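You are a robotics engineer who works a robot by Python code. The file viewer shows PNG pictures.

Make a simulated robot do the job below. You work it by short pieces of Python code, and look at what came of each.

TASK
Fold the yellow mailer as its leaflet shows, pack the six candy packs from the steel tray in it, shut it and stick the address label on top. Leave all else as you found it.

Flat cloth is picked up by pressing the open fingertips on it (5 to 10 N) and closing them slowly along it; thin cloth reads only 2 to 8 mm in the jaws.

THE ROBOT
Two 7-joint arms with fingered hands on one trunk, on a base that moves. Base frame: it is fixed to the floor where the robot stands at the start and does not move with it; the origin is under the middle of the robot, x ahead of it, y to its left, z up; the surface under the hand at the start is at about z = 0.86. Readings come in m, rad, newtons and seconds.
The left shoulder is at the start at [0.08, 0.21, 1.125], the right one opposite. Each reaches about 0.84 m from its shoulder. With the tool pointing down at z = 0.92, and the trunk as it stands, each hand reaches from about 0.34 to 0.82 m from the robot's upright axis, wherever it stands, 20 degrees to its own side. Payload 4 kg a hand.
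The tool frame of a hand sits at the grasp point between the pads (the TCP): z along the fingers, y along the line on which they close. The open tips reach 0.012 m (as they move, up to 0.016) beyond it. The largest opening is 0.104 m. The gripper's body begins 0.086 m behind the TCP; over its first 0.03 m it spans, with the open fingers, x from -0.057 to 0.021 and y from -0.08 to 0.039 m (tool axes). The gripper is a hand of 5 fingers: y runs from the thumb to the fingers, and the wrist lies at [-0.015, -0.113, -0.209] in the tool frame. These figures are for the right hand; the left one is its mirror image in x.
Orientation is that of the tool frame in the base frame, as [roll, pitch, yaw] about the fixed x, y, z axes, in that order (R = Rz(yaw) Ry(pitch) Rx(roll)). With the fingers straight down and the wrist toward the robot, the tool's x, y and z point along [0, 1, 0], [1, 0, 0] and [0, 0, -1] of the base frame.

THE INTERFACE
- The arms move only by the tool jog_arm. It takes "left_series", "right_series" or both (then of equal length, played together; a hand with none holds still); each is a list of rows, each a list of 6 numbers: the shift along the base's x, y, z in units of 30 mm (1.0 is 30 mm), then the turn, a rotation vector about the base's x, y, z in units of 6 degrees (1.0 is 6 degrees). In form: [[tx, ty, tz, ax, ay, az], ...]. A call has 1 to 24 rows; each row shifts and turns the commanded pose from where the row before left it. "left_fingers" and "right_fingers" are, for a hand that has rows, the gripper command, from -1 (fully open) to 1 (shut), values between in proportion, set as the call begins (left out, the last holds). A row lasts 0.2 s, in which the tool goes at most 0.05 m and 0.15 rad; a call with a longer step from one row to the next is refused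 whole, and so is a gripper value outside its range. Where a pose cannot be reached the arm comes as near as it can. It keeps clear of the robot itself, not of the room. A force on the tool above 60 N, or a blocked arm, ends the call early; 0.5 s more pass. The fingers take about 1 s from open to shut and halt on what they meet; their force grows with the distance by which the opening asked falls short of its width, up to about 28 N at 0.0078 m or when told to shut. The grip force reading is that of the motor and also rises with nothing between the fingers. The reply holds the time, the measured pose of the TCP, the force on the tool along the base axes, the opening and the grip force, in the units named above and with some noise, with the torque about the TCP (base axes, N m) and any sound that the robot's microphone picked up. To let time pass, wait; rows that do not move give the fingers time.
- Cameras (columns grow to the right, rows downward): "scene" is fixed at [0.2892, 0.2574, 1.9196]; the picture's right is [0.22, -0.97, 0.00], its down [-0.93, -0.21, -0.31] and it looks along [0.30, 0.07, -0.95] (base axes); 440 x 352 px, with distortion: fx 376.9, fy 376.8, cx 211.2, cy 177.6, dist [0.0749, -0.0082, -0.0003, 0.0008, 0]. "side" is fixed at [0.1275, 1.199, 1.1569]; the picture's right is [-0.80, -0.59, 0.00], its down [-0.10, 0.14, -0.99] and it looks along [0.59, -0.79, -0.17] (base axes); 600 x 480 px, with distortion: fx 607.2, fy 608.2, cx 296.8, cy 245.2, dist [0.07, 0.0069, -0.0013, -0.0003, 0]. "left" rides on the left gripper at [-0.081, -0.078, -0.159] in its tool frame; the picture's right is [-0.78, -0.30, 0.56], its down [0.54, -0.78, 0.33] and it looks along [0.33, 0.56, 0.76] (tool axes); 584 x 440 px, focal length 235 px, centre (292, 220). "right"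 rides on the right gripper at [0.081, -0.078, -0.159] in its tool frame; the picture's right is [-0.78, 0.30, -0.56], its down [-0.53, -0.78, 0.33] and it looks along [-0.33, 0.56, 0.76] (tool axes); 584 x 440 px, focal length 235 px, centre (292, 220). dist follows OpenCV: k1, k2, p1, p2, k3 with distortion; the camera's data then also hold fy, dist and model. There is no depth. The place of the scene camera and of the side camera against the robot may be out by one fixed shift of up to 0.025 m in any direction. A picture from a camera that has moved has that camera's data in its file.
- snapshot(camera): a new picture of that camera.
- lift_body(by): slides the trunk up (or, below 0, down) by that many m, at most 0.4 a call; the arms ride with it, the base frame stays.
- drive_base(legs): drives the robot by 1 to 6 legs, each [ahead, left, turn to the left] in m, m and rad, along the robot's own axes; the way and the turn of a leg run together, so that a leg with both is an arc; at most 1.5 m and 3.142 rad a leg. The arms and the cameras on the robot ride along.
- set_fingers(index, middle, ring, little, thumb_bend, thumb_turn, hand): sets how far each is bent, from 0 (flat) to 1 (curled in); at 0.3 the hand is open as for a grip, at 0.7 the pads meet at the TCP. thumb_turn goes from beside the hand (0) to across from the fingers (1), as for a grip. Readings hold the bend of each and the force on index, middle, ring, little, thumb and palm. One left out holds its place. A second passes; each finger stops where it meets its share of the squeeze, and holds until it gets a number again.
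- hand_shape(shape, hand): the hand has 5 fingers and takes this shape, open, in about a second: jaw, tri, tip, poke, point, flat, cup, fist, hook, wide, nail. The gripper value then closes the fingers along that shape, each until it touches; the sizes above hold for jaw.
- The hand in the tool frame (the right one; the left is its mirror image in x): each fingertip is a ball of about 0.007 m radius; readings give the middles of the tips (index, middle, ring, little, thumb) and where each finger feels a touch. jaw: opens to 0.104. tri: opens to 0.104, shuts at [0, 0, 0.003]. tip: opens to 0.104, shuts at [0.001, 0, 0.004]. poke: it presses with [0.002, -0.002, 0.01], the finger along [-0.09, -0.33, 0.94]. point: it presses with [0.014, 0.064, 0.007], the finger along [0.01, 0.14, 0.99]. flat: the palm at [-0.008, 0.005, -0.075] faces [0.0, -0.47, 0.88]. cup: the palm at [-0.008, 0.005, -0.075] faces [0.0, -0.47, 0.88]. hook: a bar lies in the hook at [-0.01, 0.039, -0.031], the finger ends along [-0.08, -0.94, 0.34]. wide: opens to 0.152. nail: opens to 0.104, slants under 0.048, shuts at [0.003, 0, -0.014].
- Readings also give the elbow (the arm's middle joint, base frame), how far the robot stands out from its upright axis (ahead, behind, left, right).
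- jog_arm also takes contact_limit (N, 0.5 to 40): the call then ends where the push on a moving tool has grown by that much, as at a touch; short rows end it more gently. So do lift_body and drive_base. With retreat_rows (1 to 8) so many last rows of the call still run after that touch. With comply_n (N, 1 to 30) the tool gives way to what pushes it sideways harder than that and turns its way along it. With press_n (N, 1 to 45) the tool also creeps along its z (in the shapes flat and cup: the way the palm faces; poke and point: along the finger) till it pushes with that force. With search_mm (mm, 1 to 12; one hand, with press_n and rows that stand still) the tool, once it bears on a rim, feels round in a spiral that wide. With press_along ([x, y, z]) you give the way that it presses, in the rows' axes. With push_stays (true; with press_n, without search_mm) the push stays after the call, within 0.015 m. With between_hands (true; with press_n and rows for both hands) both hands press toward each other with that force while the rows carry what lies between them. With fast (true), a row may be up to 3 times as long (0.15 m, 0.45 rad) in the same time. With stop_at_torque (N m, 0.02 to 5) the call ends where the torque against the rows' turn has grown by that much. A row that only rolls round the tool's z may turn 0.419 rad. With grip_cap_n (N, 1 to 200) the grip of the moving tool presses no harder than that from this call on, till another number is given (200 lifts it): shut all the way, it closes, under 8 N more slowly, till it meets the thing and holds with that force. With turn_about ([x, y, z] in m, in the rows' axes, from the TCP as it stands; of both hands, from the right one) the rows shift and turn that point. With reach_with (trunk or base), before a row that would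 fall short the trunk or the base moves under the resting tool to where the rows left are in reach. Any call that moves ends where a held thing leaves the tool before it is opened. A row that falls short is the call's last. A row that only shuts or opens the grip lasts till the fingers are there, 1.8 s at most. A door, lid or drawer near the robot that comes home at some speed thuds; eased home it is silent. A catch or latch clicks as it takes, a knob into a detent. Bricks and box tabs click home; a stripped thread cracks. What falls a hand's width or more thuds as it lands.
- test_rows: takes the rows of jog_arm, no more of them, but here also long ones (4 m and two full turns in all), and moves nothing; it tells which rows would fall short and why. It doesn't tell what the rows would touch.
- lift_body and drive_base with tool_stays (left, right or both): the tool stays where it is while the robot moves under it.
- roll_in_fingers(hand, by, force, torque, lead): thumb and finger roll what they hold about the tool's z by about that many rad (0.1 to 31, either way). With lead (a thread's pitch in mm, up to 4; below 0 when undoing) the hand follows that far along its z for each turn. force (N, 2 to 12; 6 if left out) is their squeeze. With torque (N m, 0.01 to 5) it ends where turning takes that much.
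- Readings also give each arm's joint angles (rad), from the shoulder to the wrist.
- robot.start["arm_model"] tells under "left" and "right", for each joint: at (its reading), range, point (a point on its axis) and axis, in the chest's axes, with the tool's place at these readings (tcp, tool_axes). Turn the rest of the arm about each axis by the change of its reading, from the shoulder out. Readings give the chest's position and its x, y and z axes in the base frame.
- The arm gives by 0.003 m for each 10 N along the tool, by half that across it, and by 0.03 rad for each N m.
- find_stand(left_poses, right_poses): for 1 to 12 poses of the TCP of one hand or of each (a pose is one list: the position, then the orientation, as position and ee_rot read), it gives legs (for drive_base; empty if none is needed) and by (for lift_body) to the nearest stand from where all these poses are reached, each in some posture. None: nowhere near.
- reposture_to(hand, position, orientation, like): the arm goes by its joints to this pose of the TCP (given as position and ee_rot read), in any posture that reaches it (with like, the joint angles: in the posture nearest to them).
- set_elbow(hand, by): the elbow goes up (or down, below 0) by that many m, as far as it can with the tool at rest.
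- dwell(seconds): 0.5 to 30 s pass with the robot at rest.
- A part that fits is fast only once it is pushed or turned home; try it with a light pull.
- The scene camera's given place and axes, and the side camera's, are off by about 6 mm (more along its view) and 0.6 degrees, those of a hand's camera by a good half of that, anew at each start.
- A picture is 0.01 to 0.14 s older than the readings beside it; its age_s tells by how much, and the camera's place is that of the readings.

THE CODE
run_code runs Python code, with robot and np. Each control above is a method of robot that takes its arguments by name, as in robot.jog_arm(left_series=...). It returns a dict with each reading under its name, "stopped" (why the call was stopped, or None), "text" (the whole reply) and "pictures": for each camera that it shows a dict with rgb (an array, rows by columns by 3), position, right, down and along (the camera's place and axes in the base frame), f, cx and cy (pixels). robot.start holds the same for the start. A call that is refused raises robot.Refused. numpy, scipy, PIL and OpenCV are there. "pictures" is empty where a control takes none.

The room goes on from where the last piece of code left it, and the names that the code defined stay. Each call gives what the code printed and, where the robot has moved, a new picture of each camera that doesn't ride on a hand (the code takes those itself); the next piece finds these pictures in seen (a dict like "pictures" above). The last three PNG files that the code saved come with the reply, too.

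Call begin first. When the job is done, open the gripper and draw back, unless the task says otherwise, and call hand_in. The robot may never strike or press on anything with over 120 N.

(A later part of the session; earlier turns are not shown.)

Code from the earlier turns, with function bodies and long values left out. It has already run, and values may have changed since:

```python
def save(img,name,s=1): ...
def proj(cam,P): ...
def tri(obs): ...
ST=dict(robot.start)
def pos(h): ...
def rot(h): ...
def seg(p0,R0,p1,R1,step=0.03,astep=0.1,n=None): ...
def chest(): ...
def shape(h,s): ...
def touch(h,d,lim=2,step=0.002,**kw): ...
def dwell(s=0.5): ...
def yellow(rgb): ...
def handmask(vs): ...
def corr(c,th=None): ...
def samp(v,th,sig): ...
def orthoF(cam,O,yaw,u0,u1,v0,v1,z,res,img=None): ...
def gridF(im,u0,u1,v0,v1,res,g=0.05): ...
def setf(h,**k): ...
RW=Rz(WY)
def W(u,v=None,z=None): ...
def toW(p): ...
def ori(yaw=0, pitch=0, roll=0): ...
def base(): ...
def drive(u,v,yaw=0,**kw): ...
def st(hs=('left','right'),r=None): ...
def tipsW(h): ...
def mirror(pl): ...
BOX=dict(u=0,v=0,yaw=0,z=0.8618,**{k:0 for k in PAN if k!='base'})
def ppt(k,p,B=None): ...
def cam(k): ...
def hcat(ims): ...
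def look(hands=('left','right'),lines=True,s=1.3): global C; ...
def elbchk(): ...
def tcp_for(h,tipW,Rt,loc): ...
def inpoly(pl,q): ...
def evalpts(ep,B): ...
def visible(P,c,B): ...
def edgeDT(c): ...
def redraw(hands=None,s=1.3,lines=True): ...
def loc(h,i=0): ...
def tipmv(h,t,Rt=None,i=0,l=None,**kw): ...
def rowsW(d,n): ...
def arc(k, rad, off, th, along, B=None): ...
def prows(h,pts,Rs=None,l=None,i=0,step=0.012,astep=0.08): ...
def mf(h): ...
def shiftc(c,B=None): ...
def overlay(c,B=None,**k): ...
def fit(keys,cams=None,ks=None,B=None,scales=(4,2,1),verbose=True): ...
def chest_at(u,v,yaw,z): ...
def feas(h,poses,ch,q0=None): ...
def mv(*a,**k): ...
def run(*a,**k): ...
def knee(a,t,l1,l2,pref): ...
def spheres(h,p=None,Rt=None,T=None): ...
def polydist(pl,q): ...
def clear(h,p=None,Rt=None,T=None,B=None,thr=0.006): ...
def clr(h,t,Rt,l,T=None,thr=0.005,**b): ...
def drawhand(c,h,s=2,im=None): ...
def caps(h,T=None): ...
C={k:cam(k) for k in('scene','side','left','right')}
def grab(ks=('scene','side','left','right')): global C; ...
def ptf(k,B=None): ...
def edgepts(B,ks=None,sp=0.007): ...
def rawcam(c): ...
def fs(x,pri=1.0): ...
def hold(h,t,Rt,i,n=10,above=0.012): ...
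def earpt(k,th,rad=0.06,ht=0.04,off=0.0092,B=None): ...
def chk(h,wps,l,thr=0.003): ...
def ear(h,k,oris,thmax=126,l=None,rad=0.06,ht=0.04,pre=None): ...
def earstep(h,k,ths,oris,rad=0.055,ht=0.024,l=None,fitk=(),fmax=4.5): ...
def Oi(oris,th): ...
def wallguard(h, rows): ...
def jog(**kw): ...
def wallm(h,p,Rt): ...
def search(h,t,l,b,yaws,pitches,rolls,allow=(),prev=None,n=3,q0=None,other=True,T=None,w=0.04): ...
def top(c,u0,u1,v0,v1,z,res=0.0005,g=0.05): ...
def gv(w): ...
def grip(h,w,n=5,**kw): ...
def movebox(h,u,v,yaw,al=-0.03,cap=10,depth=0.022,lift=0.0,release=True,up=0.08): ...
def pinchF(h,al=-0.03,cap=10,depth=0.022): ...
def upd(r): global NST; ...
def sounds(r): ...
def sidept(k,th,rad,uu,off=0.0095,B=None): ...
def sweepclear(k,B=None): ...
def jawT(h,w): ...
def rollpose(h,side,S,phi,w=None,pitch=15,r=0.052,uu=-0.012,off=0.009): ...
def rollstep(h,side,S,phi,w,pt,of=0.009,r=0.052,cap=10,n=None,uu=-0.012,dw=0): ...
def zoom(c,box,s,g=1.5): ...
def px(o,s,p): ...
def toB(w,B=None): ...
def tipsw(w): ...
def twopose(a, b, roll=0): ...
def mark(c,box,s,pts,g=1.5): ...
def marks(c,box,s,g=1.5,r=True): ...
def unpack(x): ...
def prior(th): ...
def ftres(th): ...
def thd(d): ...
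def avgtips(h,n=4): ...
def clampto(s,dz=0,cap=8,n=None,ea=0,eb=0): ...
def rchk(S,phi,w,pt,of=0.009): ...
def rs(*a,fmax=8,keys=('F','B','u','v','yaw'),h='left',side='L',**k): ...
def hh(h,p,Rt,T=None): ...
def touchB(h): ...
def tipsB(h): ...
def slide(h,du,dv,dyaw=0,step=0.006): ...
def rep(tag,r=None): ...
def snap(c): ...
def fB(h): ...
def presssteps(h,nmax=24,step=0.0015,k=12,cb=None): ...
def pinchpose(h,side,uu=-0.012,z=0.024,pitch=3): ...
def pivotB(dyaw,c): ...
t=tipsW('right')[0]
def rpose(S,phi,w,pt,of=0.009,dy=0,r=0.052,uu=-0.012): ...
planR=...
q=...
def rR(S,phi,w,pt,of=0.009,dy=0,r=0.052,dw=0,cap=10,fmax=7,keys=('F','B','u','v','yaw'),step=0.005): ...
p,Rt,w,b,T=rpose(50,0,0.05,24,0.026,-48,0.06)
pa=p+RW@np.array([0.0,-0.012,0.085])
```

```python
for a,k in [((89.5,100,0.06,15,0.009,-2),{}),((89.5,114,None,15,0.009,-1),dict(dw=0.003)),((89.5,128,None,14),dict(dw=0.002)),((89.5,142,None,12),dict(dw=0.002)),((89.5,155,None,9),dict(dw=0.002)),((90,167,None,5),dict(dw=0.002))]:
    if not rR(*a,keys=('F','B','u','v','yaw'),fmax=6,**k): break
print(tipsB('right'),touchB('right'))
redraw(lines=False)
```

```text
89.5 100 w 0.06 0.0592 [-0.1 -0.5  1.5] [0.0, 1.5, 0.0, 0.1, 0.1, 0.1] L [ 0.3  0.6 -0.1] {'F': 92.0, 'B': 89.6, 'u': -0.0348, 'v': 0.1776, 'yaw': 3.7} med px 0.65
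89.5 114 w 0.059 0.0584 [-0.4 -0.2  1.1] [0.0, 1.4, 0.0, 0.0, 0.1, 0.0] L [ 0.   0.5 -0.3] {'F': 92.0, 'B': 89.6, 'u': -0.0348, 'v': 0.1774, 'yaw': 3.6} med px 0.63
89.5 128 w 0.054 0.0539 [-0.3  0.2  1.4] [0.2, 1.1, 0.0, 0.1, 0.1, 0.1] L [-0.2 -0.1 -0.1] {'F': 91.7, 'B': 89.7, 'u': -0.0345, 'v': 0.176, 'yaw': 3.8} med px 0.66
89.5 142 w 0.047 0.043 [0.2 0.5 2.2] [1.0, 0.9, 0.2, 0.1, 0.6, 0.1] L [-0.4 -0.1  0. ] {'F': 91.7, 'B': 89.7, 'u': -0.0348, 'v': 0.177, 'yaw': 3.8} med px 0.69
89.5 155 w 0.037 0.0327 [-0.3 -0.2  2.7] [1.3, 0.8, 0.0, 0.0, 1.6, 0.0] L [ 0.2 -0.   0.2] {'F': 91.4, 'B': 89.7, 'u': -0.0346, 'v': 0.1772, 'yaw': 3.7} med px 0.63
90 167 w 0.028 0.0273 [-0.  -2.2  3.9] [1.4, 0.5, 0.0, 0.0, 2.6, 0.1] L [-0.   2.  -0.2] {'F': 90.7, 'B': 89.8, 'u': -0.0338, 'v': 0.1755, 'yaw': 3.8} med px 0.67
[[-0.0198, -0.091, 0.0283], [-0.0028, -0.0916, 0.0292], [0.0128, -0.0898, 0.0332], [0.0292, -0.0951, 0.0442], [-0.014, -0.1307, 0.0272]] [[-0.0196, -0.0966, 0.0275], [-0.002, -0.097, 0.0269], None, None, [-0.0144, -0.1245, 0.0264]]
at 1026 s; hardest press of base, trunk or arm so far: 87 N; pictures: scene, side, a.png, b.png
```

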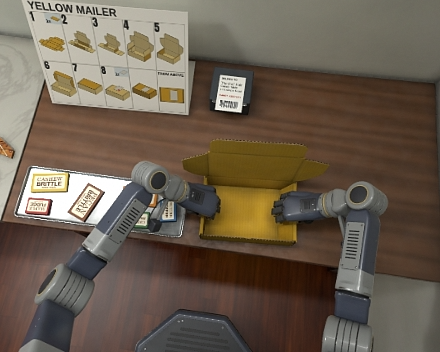

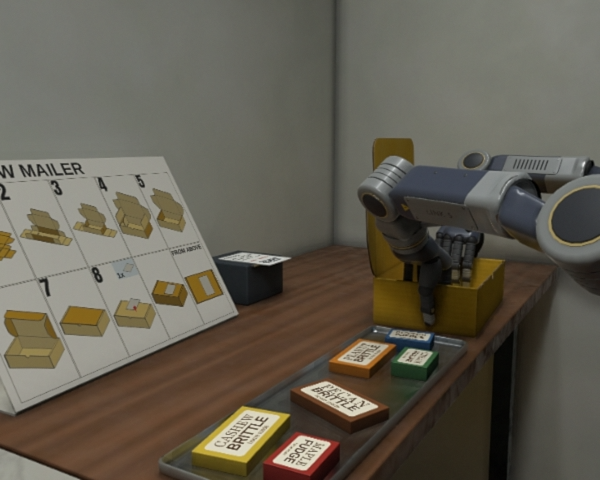

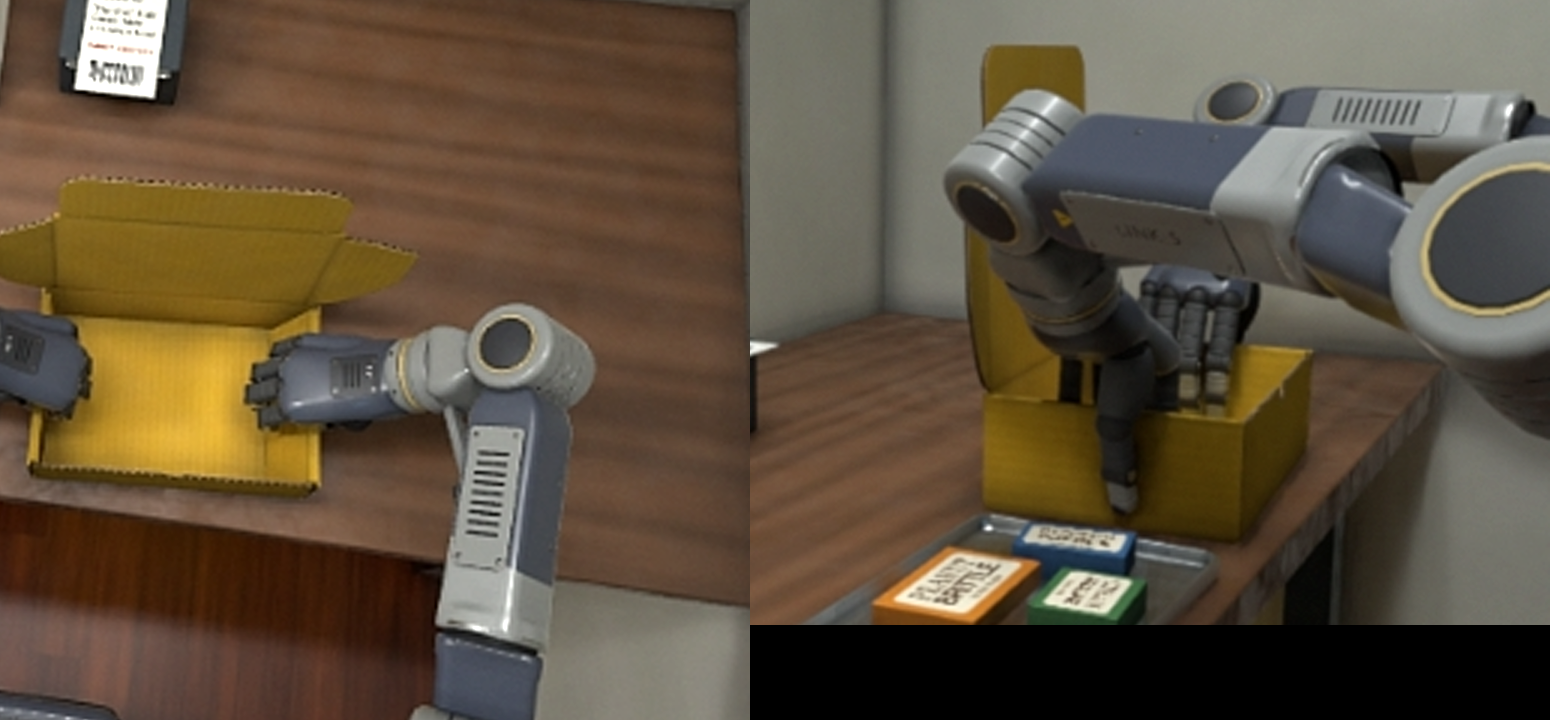

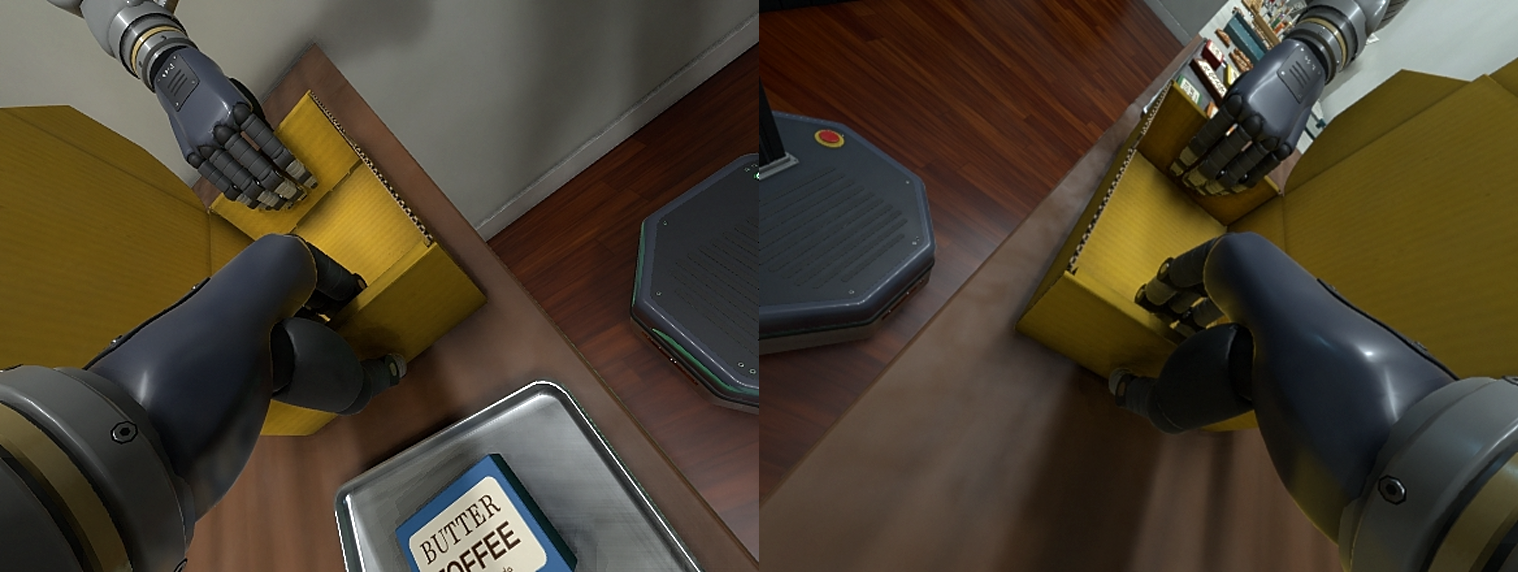

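```python
grip('left',0.036,4);print(fB('left'))
p=pos('left');mv('left',p+RW@np.array([-0.005,0.0,0.085]),rot('left'),quiet=True)
mv('left',W(-0.085,0.22,0.99),ori(-62,8),quiet=True)
ims=[]
def lv():
    c=cam('left');uv=proj(c,W(ppt('base',[-0.02,-0.113,0.025])))[0].astype(int);return zoom(c,(uv[0]-70,uv[1]-35,uv[0]+70,uv[1]+35),6,2.0)
ims.append(lv())
p,Rt,w,b,T=rpose(90,180,0.014,3);p=p+RW@np.array([0,-0.001,0.001])
run('right',seg(pos('right'),rot('right'),(p+pos('right'))/2,Rt,0.002,0.04,n=4),right_fingers=gv(0.021),grip_cap_n=10);dwell(1);print(ST['right_gripper_width'],fB('right'),ST['right_finger forces'],touchB('right'));ims.append(lv())
run('right',seg(pos('right'),rot('right'),p,Rt,0.002,0.04,n=4),right_fingers=gv(0.014),grip_cap_n=10)
for i in range(3): dwell(1);print(ST['right_gripper_width'],fB('right'),ST['right_finger forces'],touchB('right'))
ims.append(lv());save(np.vstack(ims),'b.png')
```

```text
[-0.1  0.2  0. ]
0.024 [ 0.1  0.2 -0.1] [4.4, 2.4, 0.3, 0.0, 7.0, 0.0] [[-0.0188, -0.1024, 0.0236], [-0.0019, -0.1019, 0.0229], [0.0136, -0.1037, 0.0264], None, [-0.0131, -0.1275, 0.0242]]
0.0221 [-0.1  1.9  3.6] [6.2, 3.4, 0.7, 0.0, 7.2, 0.1] [[-0.0185, -0.1042, 0.0234], [-0.0012, -0.1052, 0.0232], [0.0149, -0.1048, 0.0268], None, [-0.0118, -0.1307, 0.0233]]
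0.0219 [0.  2.  3.8] [6.2, 3.4, 0.6, 0.0, 7.0, 0.1] [[-0.0178, -0.1044, 0.023], [-0.0006, -0.1051, 0.0231], [0.0147, -0.1056, 0.0254], None, [-0.0124, -0.1305, 0.0238]]
0.022 [-0.2  1.6  3.6] [6.0, 3.1, 0.9, 0.0, 7.5, 0.1] [[-0.0195, -0.1058, 0.023], [-0.0017, -0.1062, 0.0225], [0.0144, -0.1069, 0.0267], None, [-0.0129, -0.1308, 0.0235]]
at 1038 s; hardest press of base, trunk or arm so far: 87 N; pictures: scene, side, b.png
```

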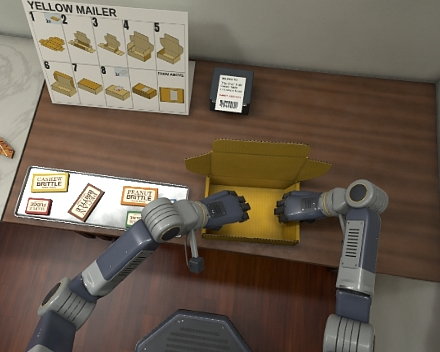

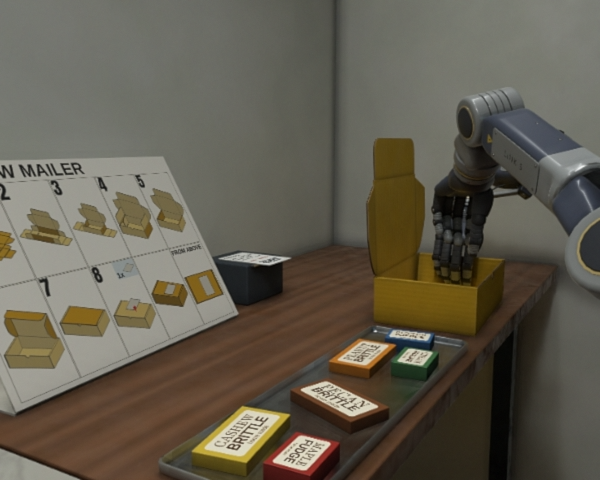

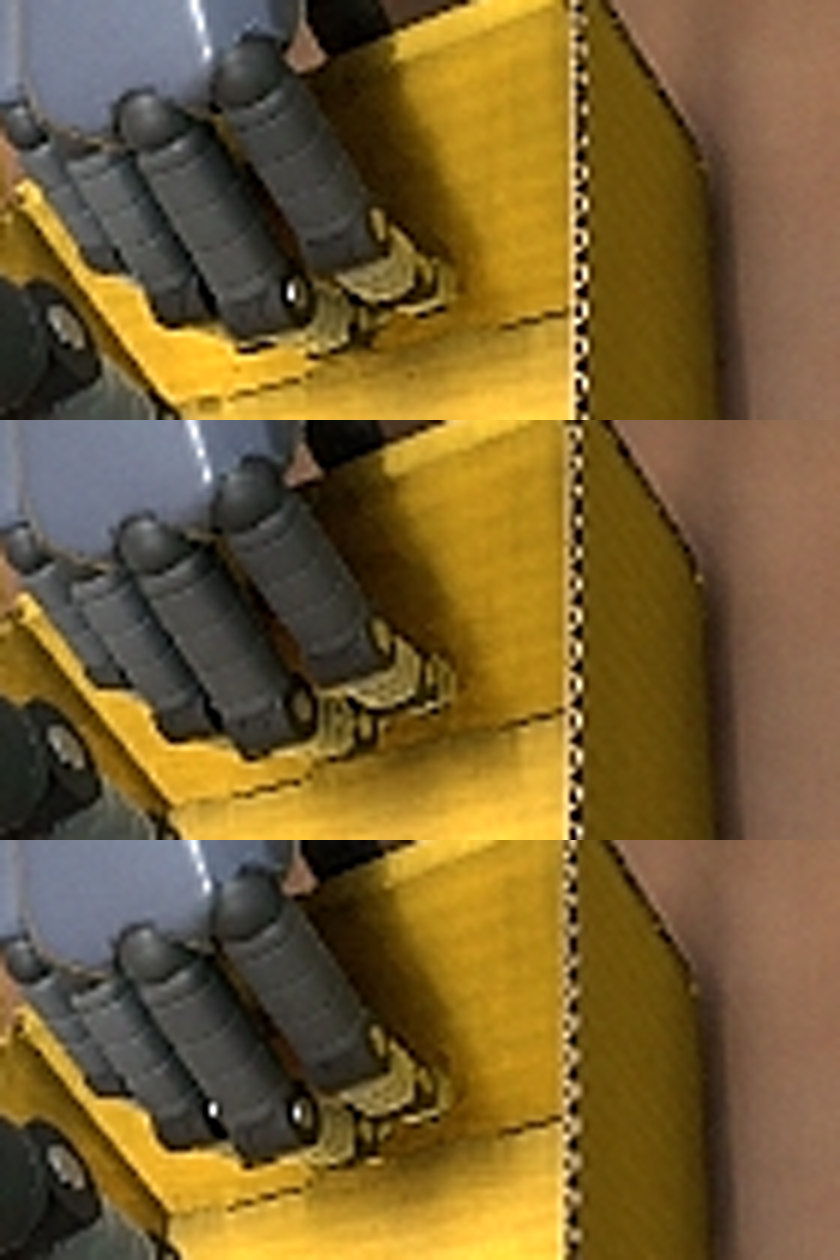

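```python
run('right',rowsW([0,0.001,0.0015],2))
for cap in (16,24):
    r=jog(right_series=[[0]*6]*7,right_fingers=gv(0.009),grip_cap_n=cap);dwell(1);print(cap,ST['right_gripper_width'],fB('right'),ST['right_finger forces'],touchB('right'))
    tb=touchB('right')
    if tb[0][1]-tb[4][1]<0.014: break
ims=[lv()];save(np.vstack(ims),'b.png')
```

```text
16 0.0216 [ 0.1 -0.3 -0.1] [7.1, 4.8, 0.7, 0.2, 13.0, 0.1] [[-0.0182, -0.1055, 0.0229], [-0.0019, -0.1056, 0.0227], [0.0144, -0.1067, 0.0263], None, [-0.0125, -0.1308, 0.0238]]
24 0.0166 [-0.1 -0.  -0.1] [11.2, 5.5, 1.5, 0.0, 18.3, 0.0] [[-0.0195, -0.1075, 0.0235], [-0.0013, -0.1074, 0.0241], [0.0149, -0.1084, 0.0279], None, [-0.0125, -0.1274, 0.0255]]
at 1044 s; hardest press of base, trunk or arm so far: 87 N; pictures: scene, side, b.png
```

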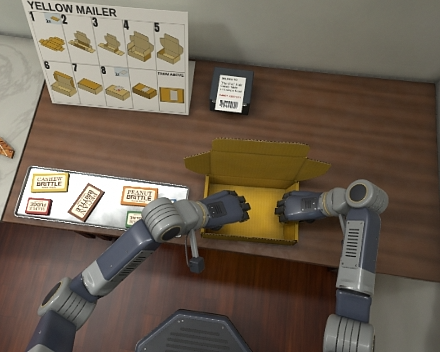

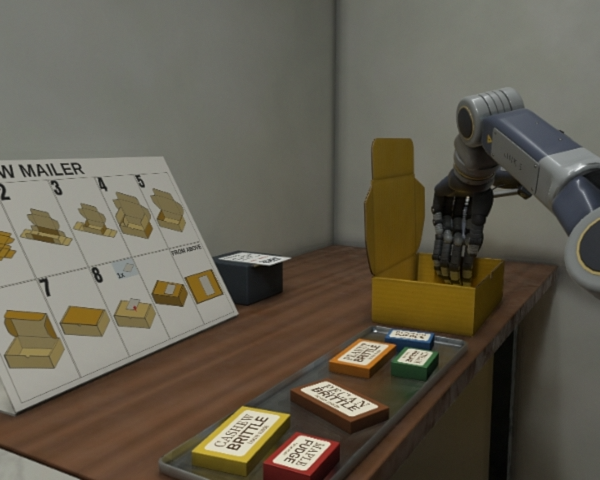

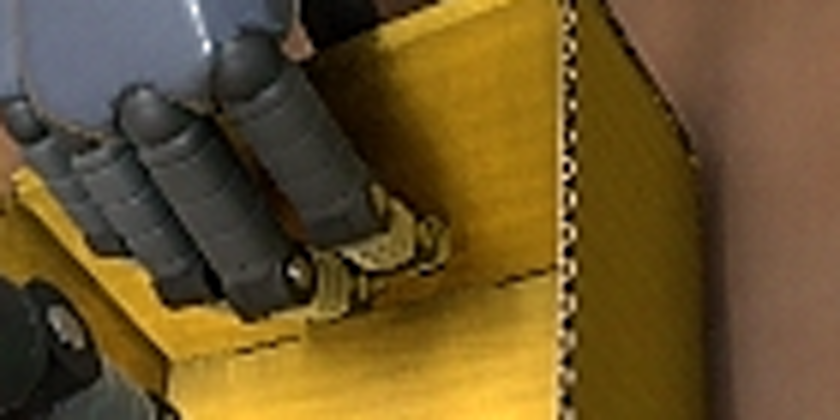

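```python
r=jog(right_series=[[0]*6]*6,right_fingers=gv(0.004),grip_cap_n=30)
for i in range(4):
    dwell(1);tb=touchB('right');print(ST['right_gripper_width'],fB('right'),ST['right_finger forces'],round(tb[0][1]-tb[4][1],4),tb)
    if tb[0][1]-tb[4][1]<0.013: break
ims=[lv()];save(np.vstack(ims),'b.png')
```

```text
0.0113 [-0.1 -0.1  0.1] [12.9, 5.8, 1.2, 1.0, 20.9, 0.0] 0.0091 [[-0.0179, -0.1117, 0.025], [-0.0016, -0.1118, 0.0253], [0.0144, -0.1126, 0.0287], [0.0289, -0.1132, 0.0394], [-0.0128, -0.1208, 0.0262]]
at 1046 s; hardest press of base, trunk or arm so far: 87 N; pictures: scene, side, b.png
```

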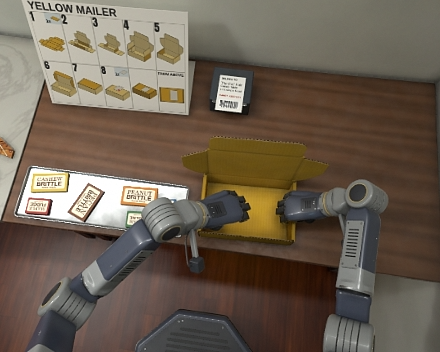

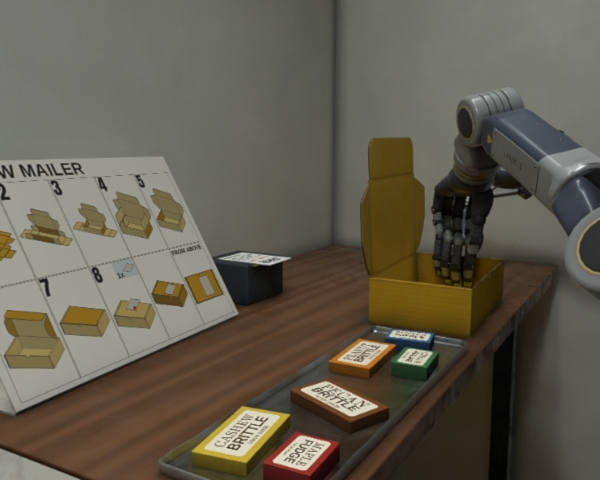

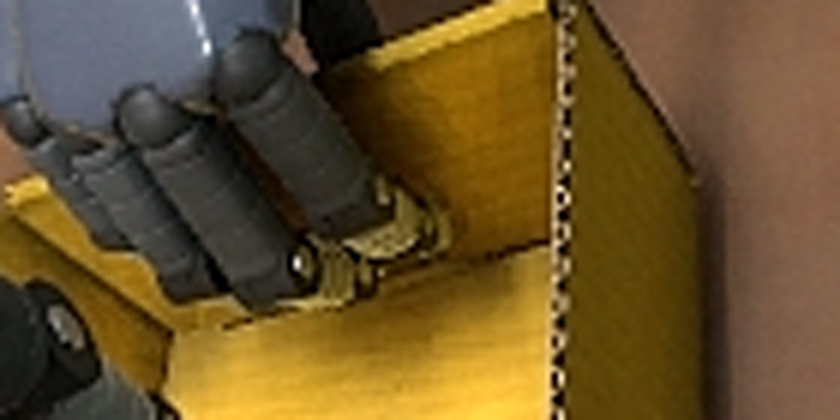

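```python
for w,cap in ((0.009,8),(0.0125,4),(0.016,4)):
    r=jog(right_series=[[0]*6]*4,right_fingers=gv(w),grip_cap_n=cap);dwell(0.5);tb=touchB('right');tp=tipsB('right')
    print(w,ST['right_gripper_width'],fB('right'),ST['right_finger forces'],round(tp[0][1]-tp[4][1]-0.014,4),tb[0],tb[4])
ims=[lv()];save(np.vstack(ims),'b.png')
```

```text
>> heard: click, click
0.009 0.0085 [0.2 0.1 0.1] [1.4, 0.1, 0.0, 0.0, 1.7, 0.1] 0.0088 [-0.0178, -0.1123, 0.0235] [-0.0116, -0.1225, 0.0239]
  >> heard: click, click
0.0125 0.0111 [-0.  -0.  -0.2] [0.3, 0.0, 0.1, 0.0, 0.1, 0.0] 0.0129 [-0.0178, -0.1123, 0.0236] [-0.0116, -0.1225, 0.024]
0.016 0.0148 [-0.2 -0.5 -0.1] [0.1, 0.0, 0.1, 0.0, 0.1, 0.1] 0.0164 [-0.0178, -0.1124, 0.0236] [-0.0116, -0.1226, 0.024]
at 1052 s; hardest press of base, trunk or arm so far: 87 N; pictures: scene, side, b.png
```

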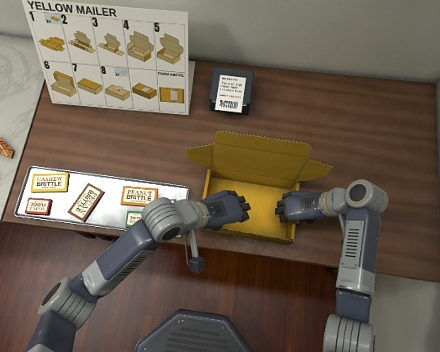

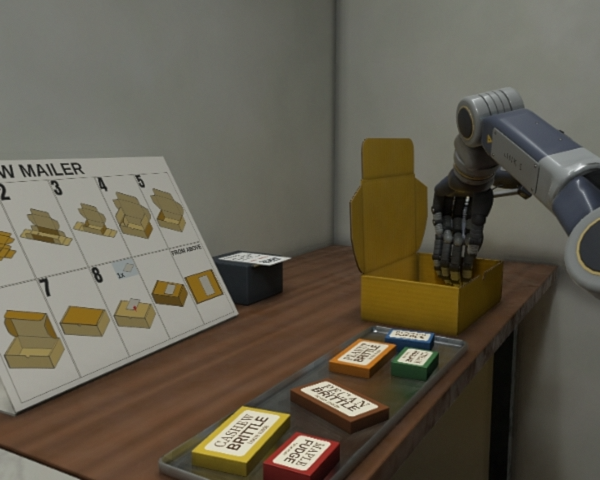

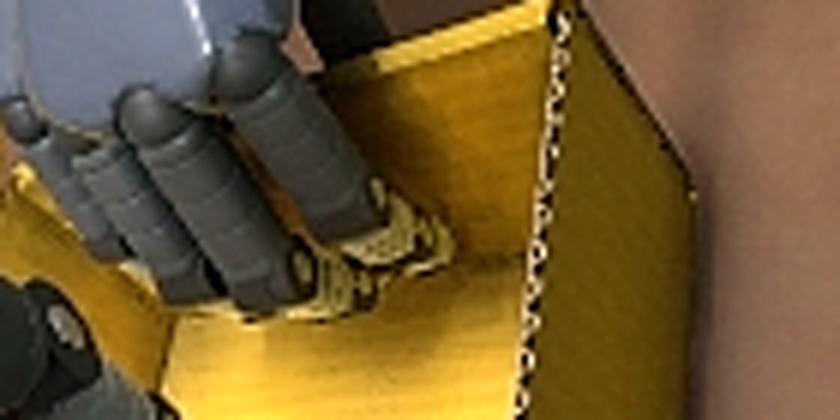

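```python
grip('right',0.036,4);dwell(0.5);print(fB('right'),ST['right_finger forces'])
p=pos('right');mv('right',p+[0,0,0.03],rot('right'),step=0.008,quiet=True);mv('right',p+RW@np.array([-0.015,-0.005,0.10]),rot('right'),quiet=True)
BOX.update(SR=90,TR=90,IR=90,yaw=-4,u=-0.018);grab();fit(['u','v','yaw','F','B','lid'],scales=(10,6,3,2,1))
mv('right',W(-0.12,0.03,1.01),ori(55,12),quiet=True)
grab()
def wallview(c,s,sc=6):
    uv=proj(c,W(ppt('base',[0.0,s*0.113,0.035])))[0].astype(int);return zoom(c,(max(0,uv[0]-80),max(0,uv[1]-50),uv[0]+80,uv[1]+50),sc,2.0)
save(hcat([wallview(C['left'],-1,5),wallview(C['right'],1,5)]),'c.png');redraw()
```

```text
[-0.1  0.2 -0. ] [0.0, 0.1, 0.0, 0.0, 0.0, 0.1]
{'u': -0.0209, 'v': 0.1752, 'yaw': -1.5, 'F': 91.3, 'B': 89.2, 'lid': -2.2} med px 0.61
at 1057 s; hardest press of base, trunk or arm so far: 87 N; pictures: scene, side, c.png, a.png, b.png
```

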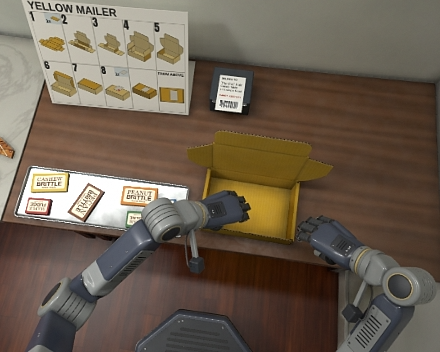

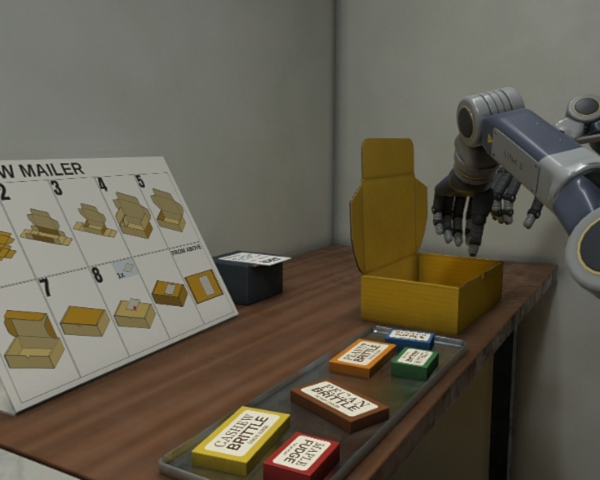

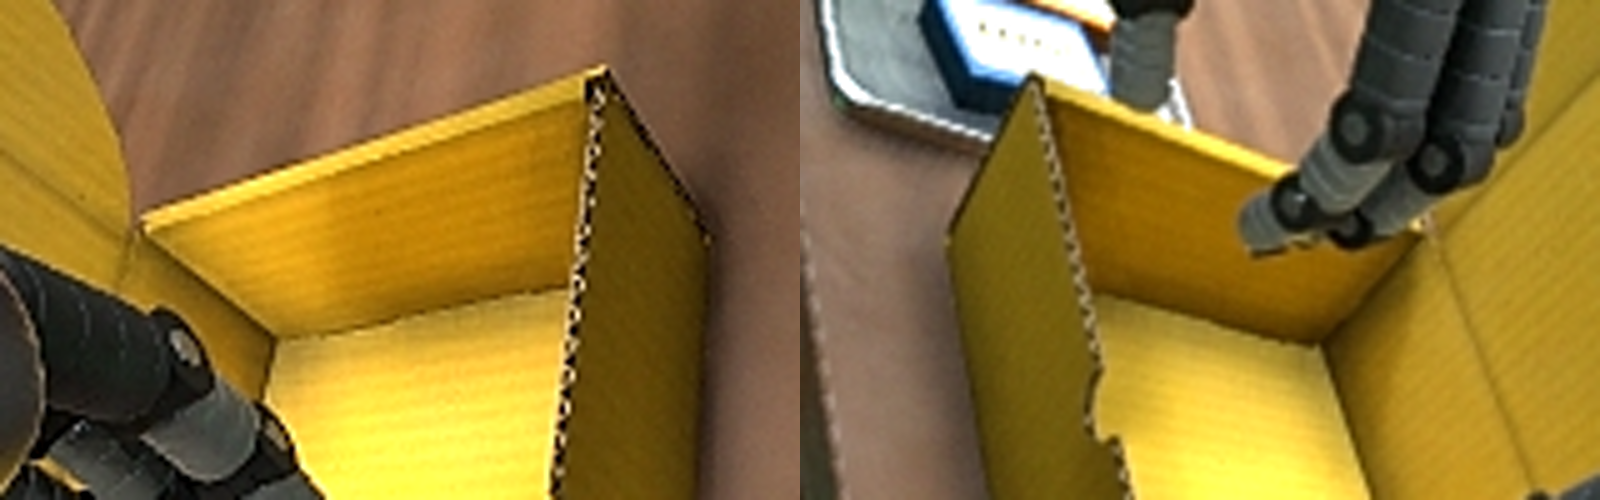

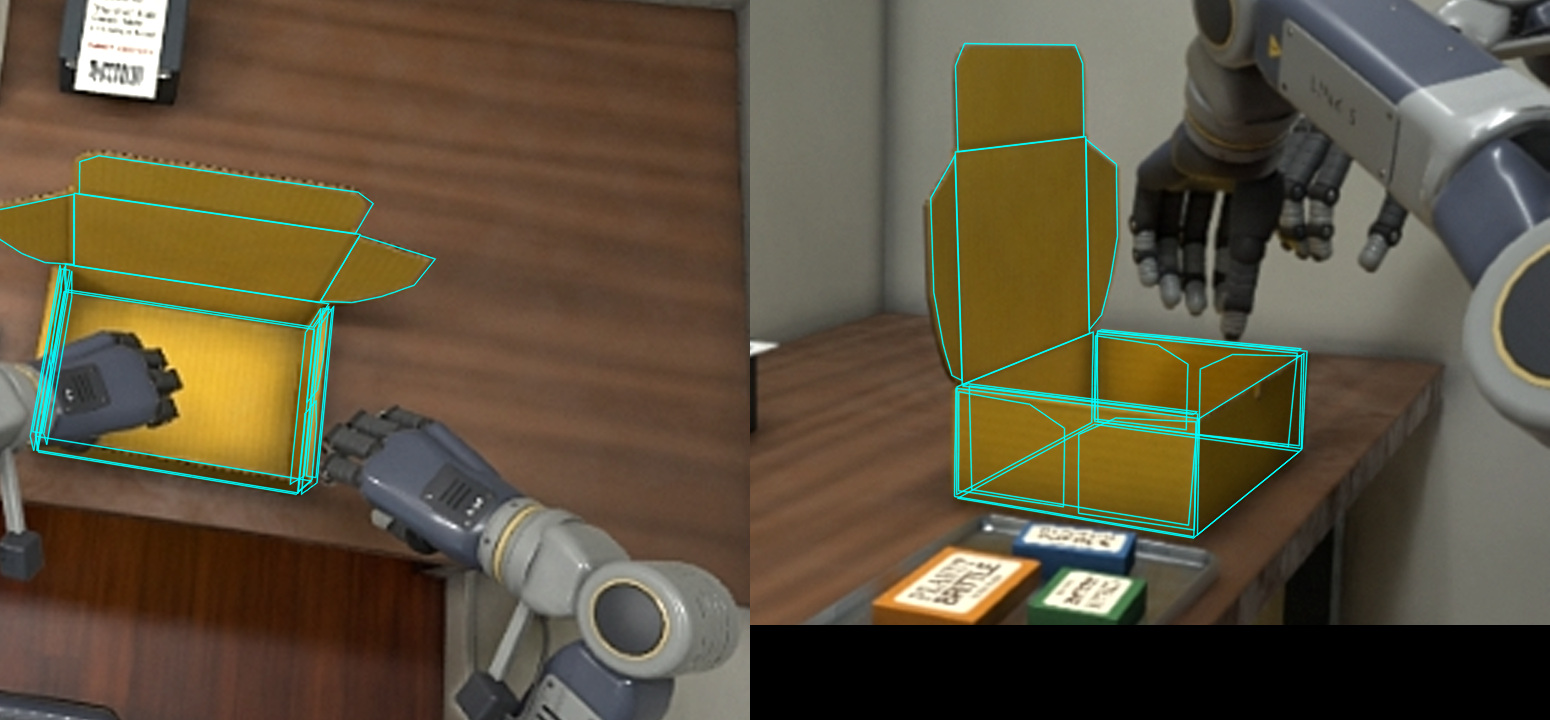

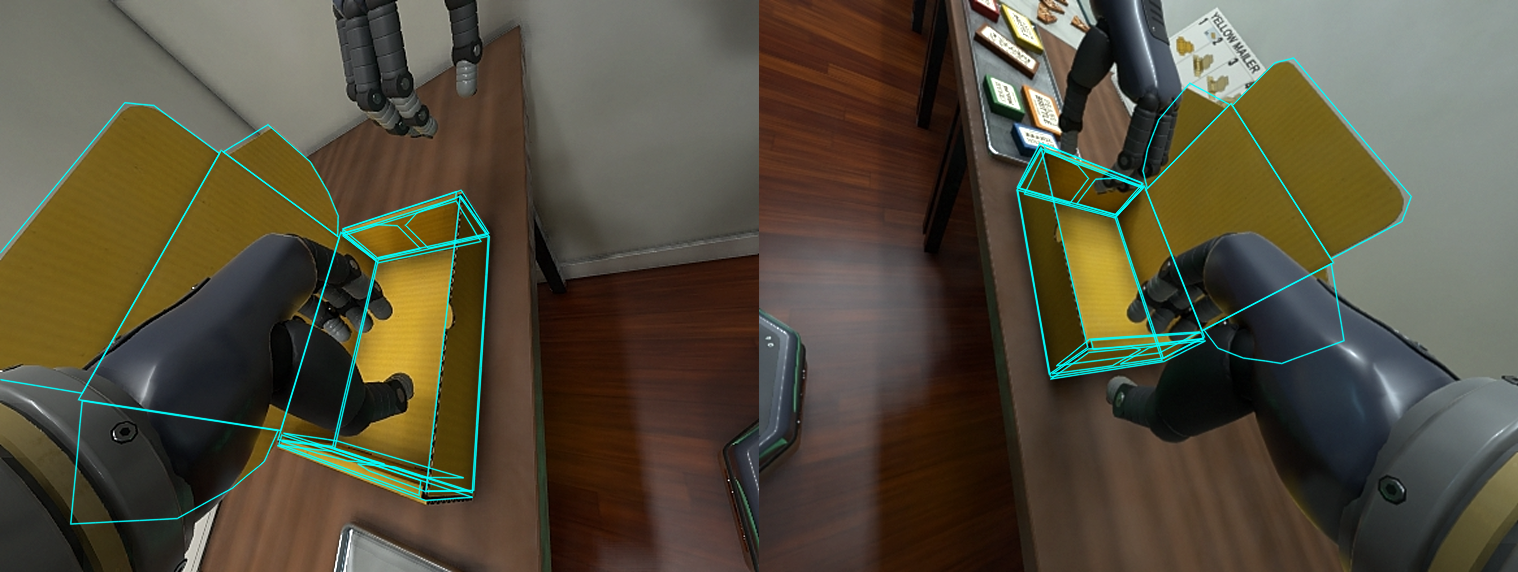

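```python
mv('left',W(-0.15,0.33,1.03),ori(-25,20),quiet=True)
mv('right',W(-0.15,0.02,1.03),ori(25,20),quiet=True)
grab();save(zoom(C['left'],(150,20,584,400),3,1.6),'a.png');save(zoom(C['right'],(0,20,434,400),3,1.6),'b.png')
save(hcat([zoom(C['scene'],(180,120,340,255),5,1.2),zoom(C['side'],(340,125,510,345),3,1.8)]),'c.png')
```

```text
at 1062 s; hardest press of base, trunk or arm so far: 87 N; pictures: scene, side, a.png, b.png, c.png
```

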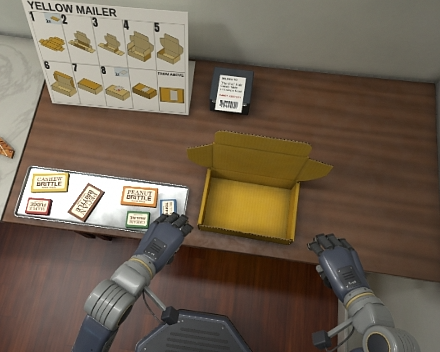

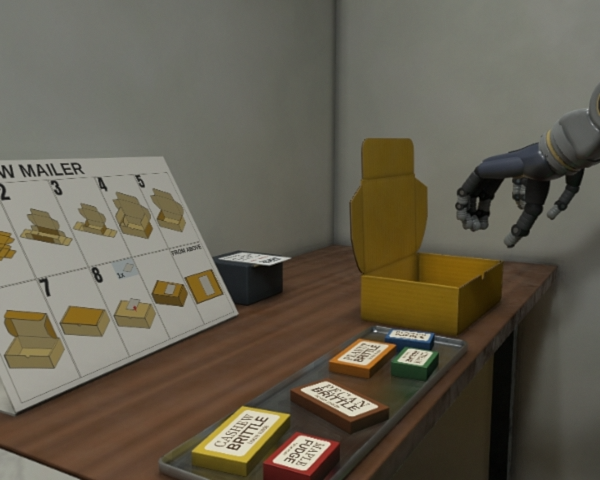

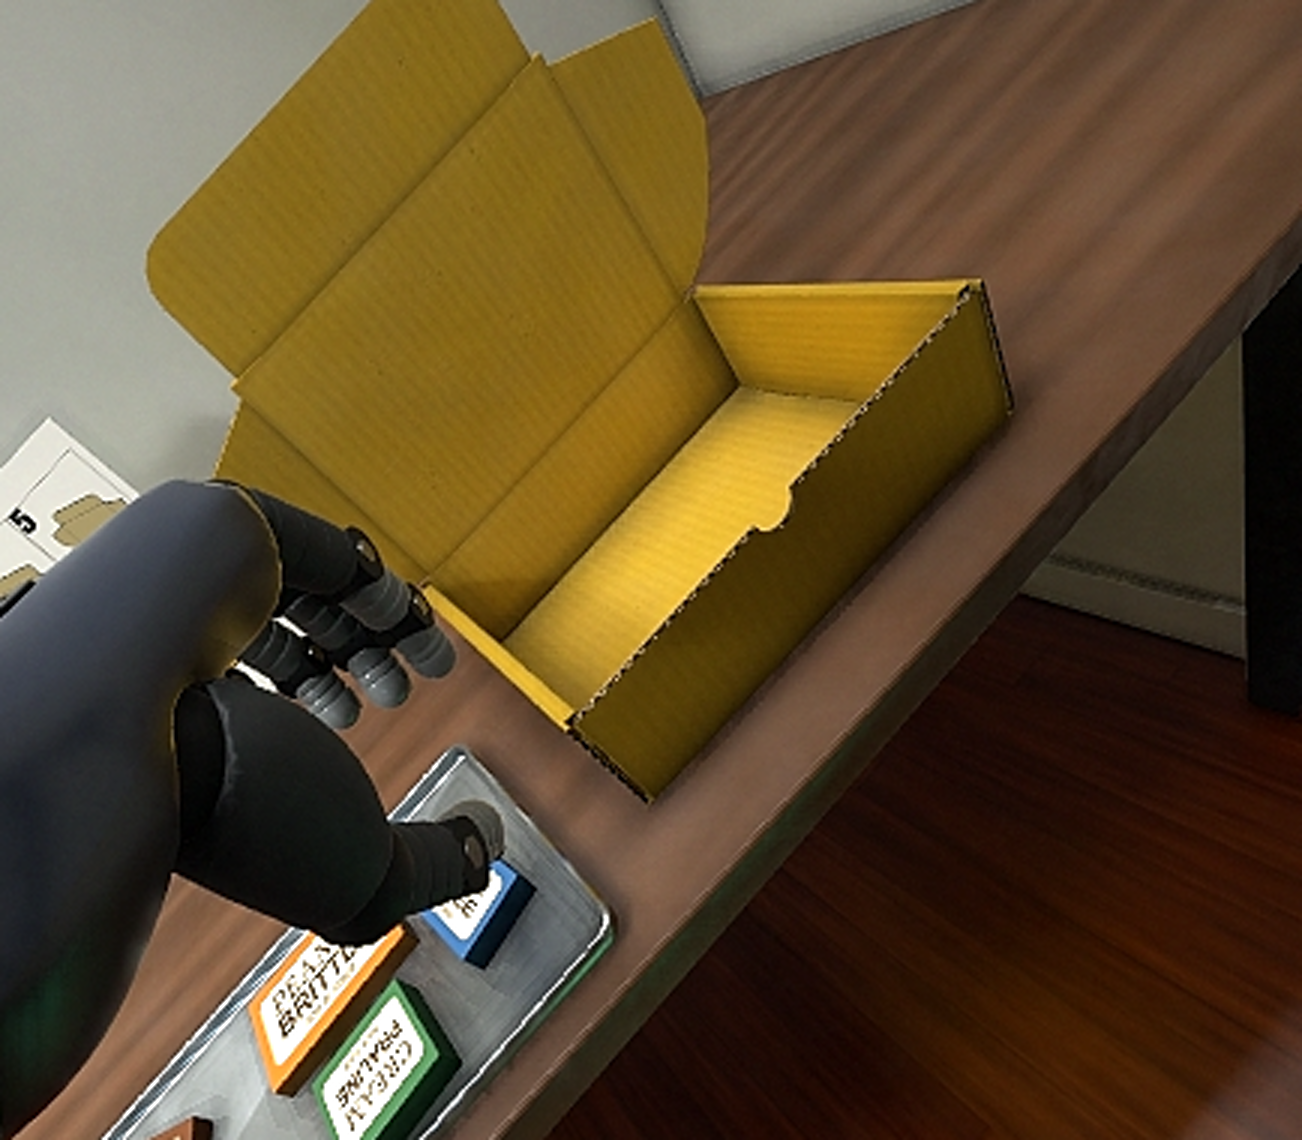

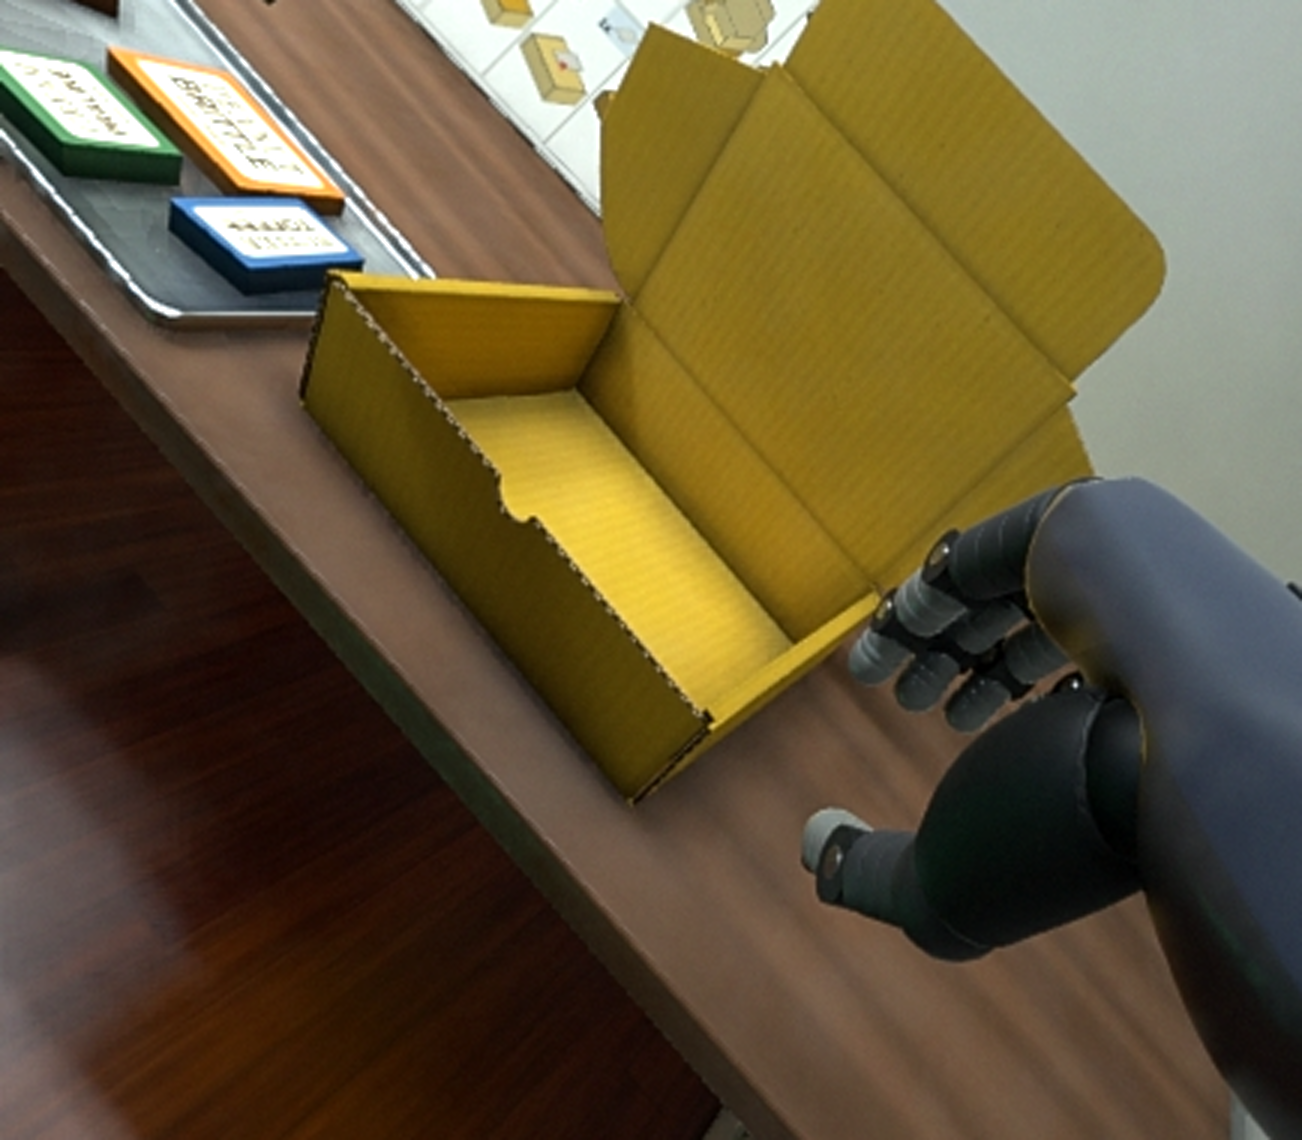

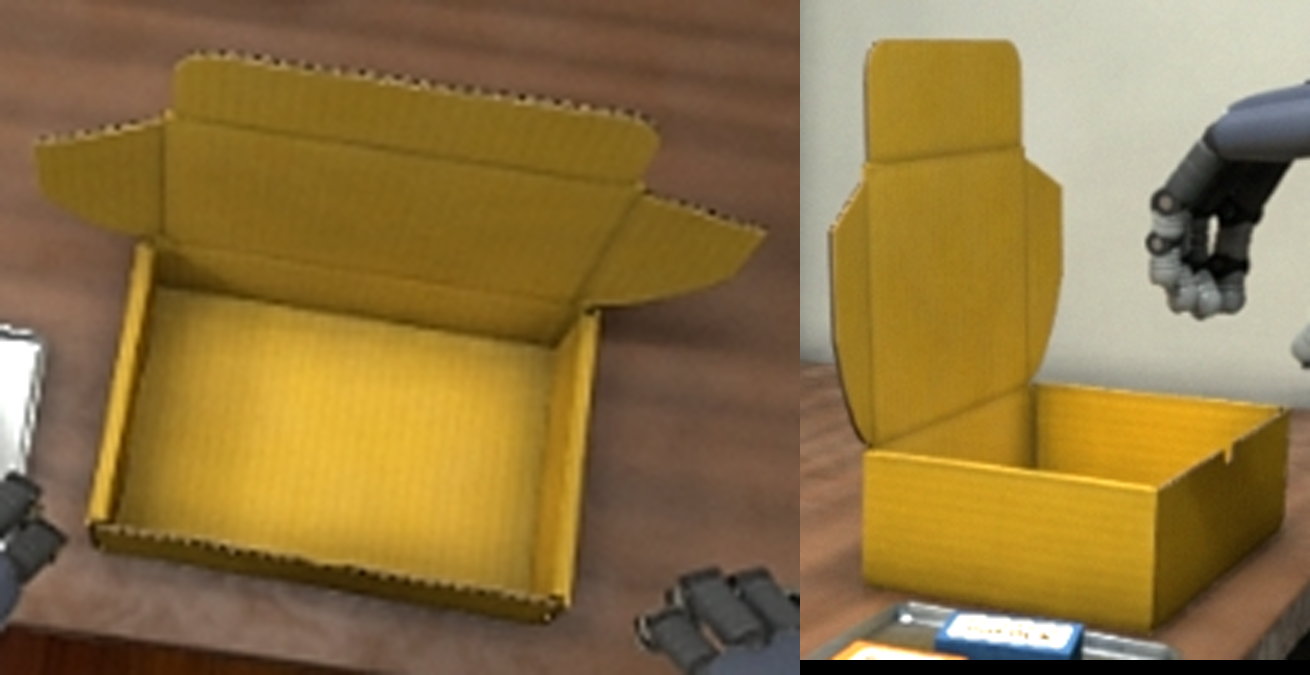

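```python
OR={'left':((150,20),3),'right':((0,20),3),'scene':((180,120),5),'side':((340,125),3)}
PT={'FLt':dict(left=(566,728),right=(331,271),scene=(90,522),side=(357,489)),'FRt':dict(left=(981,281),right=(714,733),scene=(570,606),side=(488,408)),
'FLb':dict(left=(652,802),right=(300,403),scene=(97,547),side=(355,627)),'FRb':dict(left=(1013,413),right=(633,803),scene=(548,624)),
'iBL':dict(right=(578,389),scene=(155,287)),'iBR':dict(left=(739,387),scene=(553,348)),'hL':dict(left=(425,582),right=(630,303)),'hR':dict(left=(689,296),right=(878,588)),
'lL':dict(left=(232,385),right=(778,64),scene=(168,115)),'lR':dict(left=(541,55),right=(1076,395),scene=(642,186)),'dL':dict(right=(651,24),scene=(35,147),side=(31,228)),'dR':dict(left=(655,18),scene=(766,232),side=(262,187)),
'BLt':dict(right=(622,291),scene=(137,243),side=(66,448)),'BRt':dict(left=(693,286),scene=(600,312),side=(236,384))}
PW={}
for n,d in PT.items():
    p,e=tri([(shiftc(C[k]),*px(*OR[k],v)) for k,v in d.items()]);PW[n]=toW(p);PW[n+'e']=np.abs(e).max()
d=(PW['FLt']+PW['FLb']+PW['hL']+PW['lL'])-(PW['FRt']+PW['FRb']+PW['hR']+PW['lR']);yw=np.degrees(np.arctan2(-d[0],d[1]))
cen=np.mean([PW[k] for k in('FLt','FRt','hL','hR')],0);print(yw,cen)
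BOX.update(u=cen[0]+0.001,v=cen[1],yaw=yw)
for n in PT: print(n,np.round(toB(PW[n]),4),PW[n+'e'])
```

```text
-2.2228408079251034 [-0.0209325   0.17653581  0.93561997]
FLt [-0.0816  0.124   0.0733] 1.9
FRt [-0.0805 -0.1255  0.0737] 1.1
FLb [-0.0828  0.1223  0.0011] 2.2
FRb [-0.0804 -0.1248  0.0014] 1.5
iBL [ 0.0778  0.1204 -0.0014] 1.4
iBR [ 0.0755 -0.1125  0.003 ] 1.4
hL [0.0812 0.1163 0.0719] 0.2
hR [ 0.077  -0.115   0.0764] 0.4
lL [0.0902 0.1129 0.2263] 1.2
lR [ 0.0908 -0.1113  0.2256] 1.6
dL [0.0741 0.1768 0.1983] 2.1
dR [ 0.0879 -0.1745  0.1986] 1.1
BLt [0.0773 0.127  0.0755] 2.0
BRt [ 0.0796 -0.1222  0.0749] 0.7
at 1062 s; hardest press of base, trunk or arm so far: 87 N; pictures: none, as the robot has not moved
```

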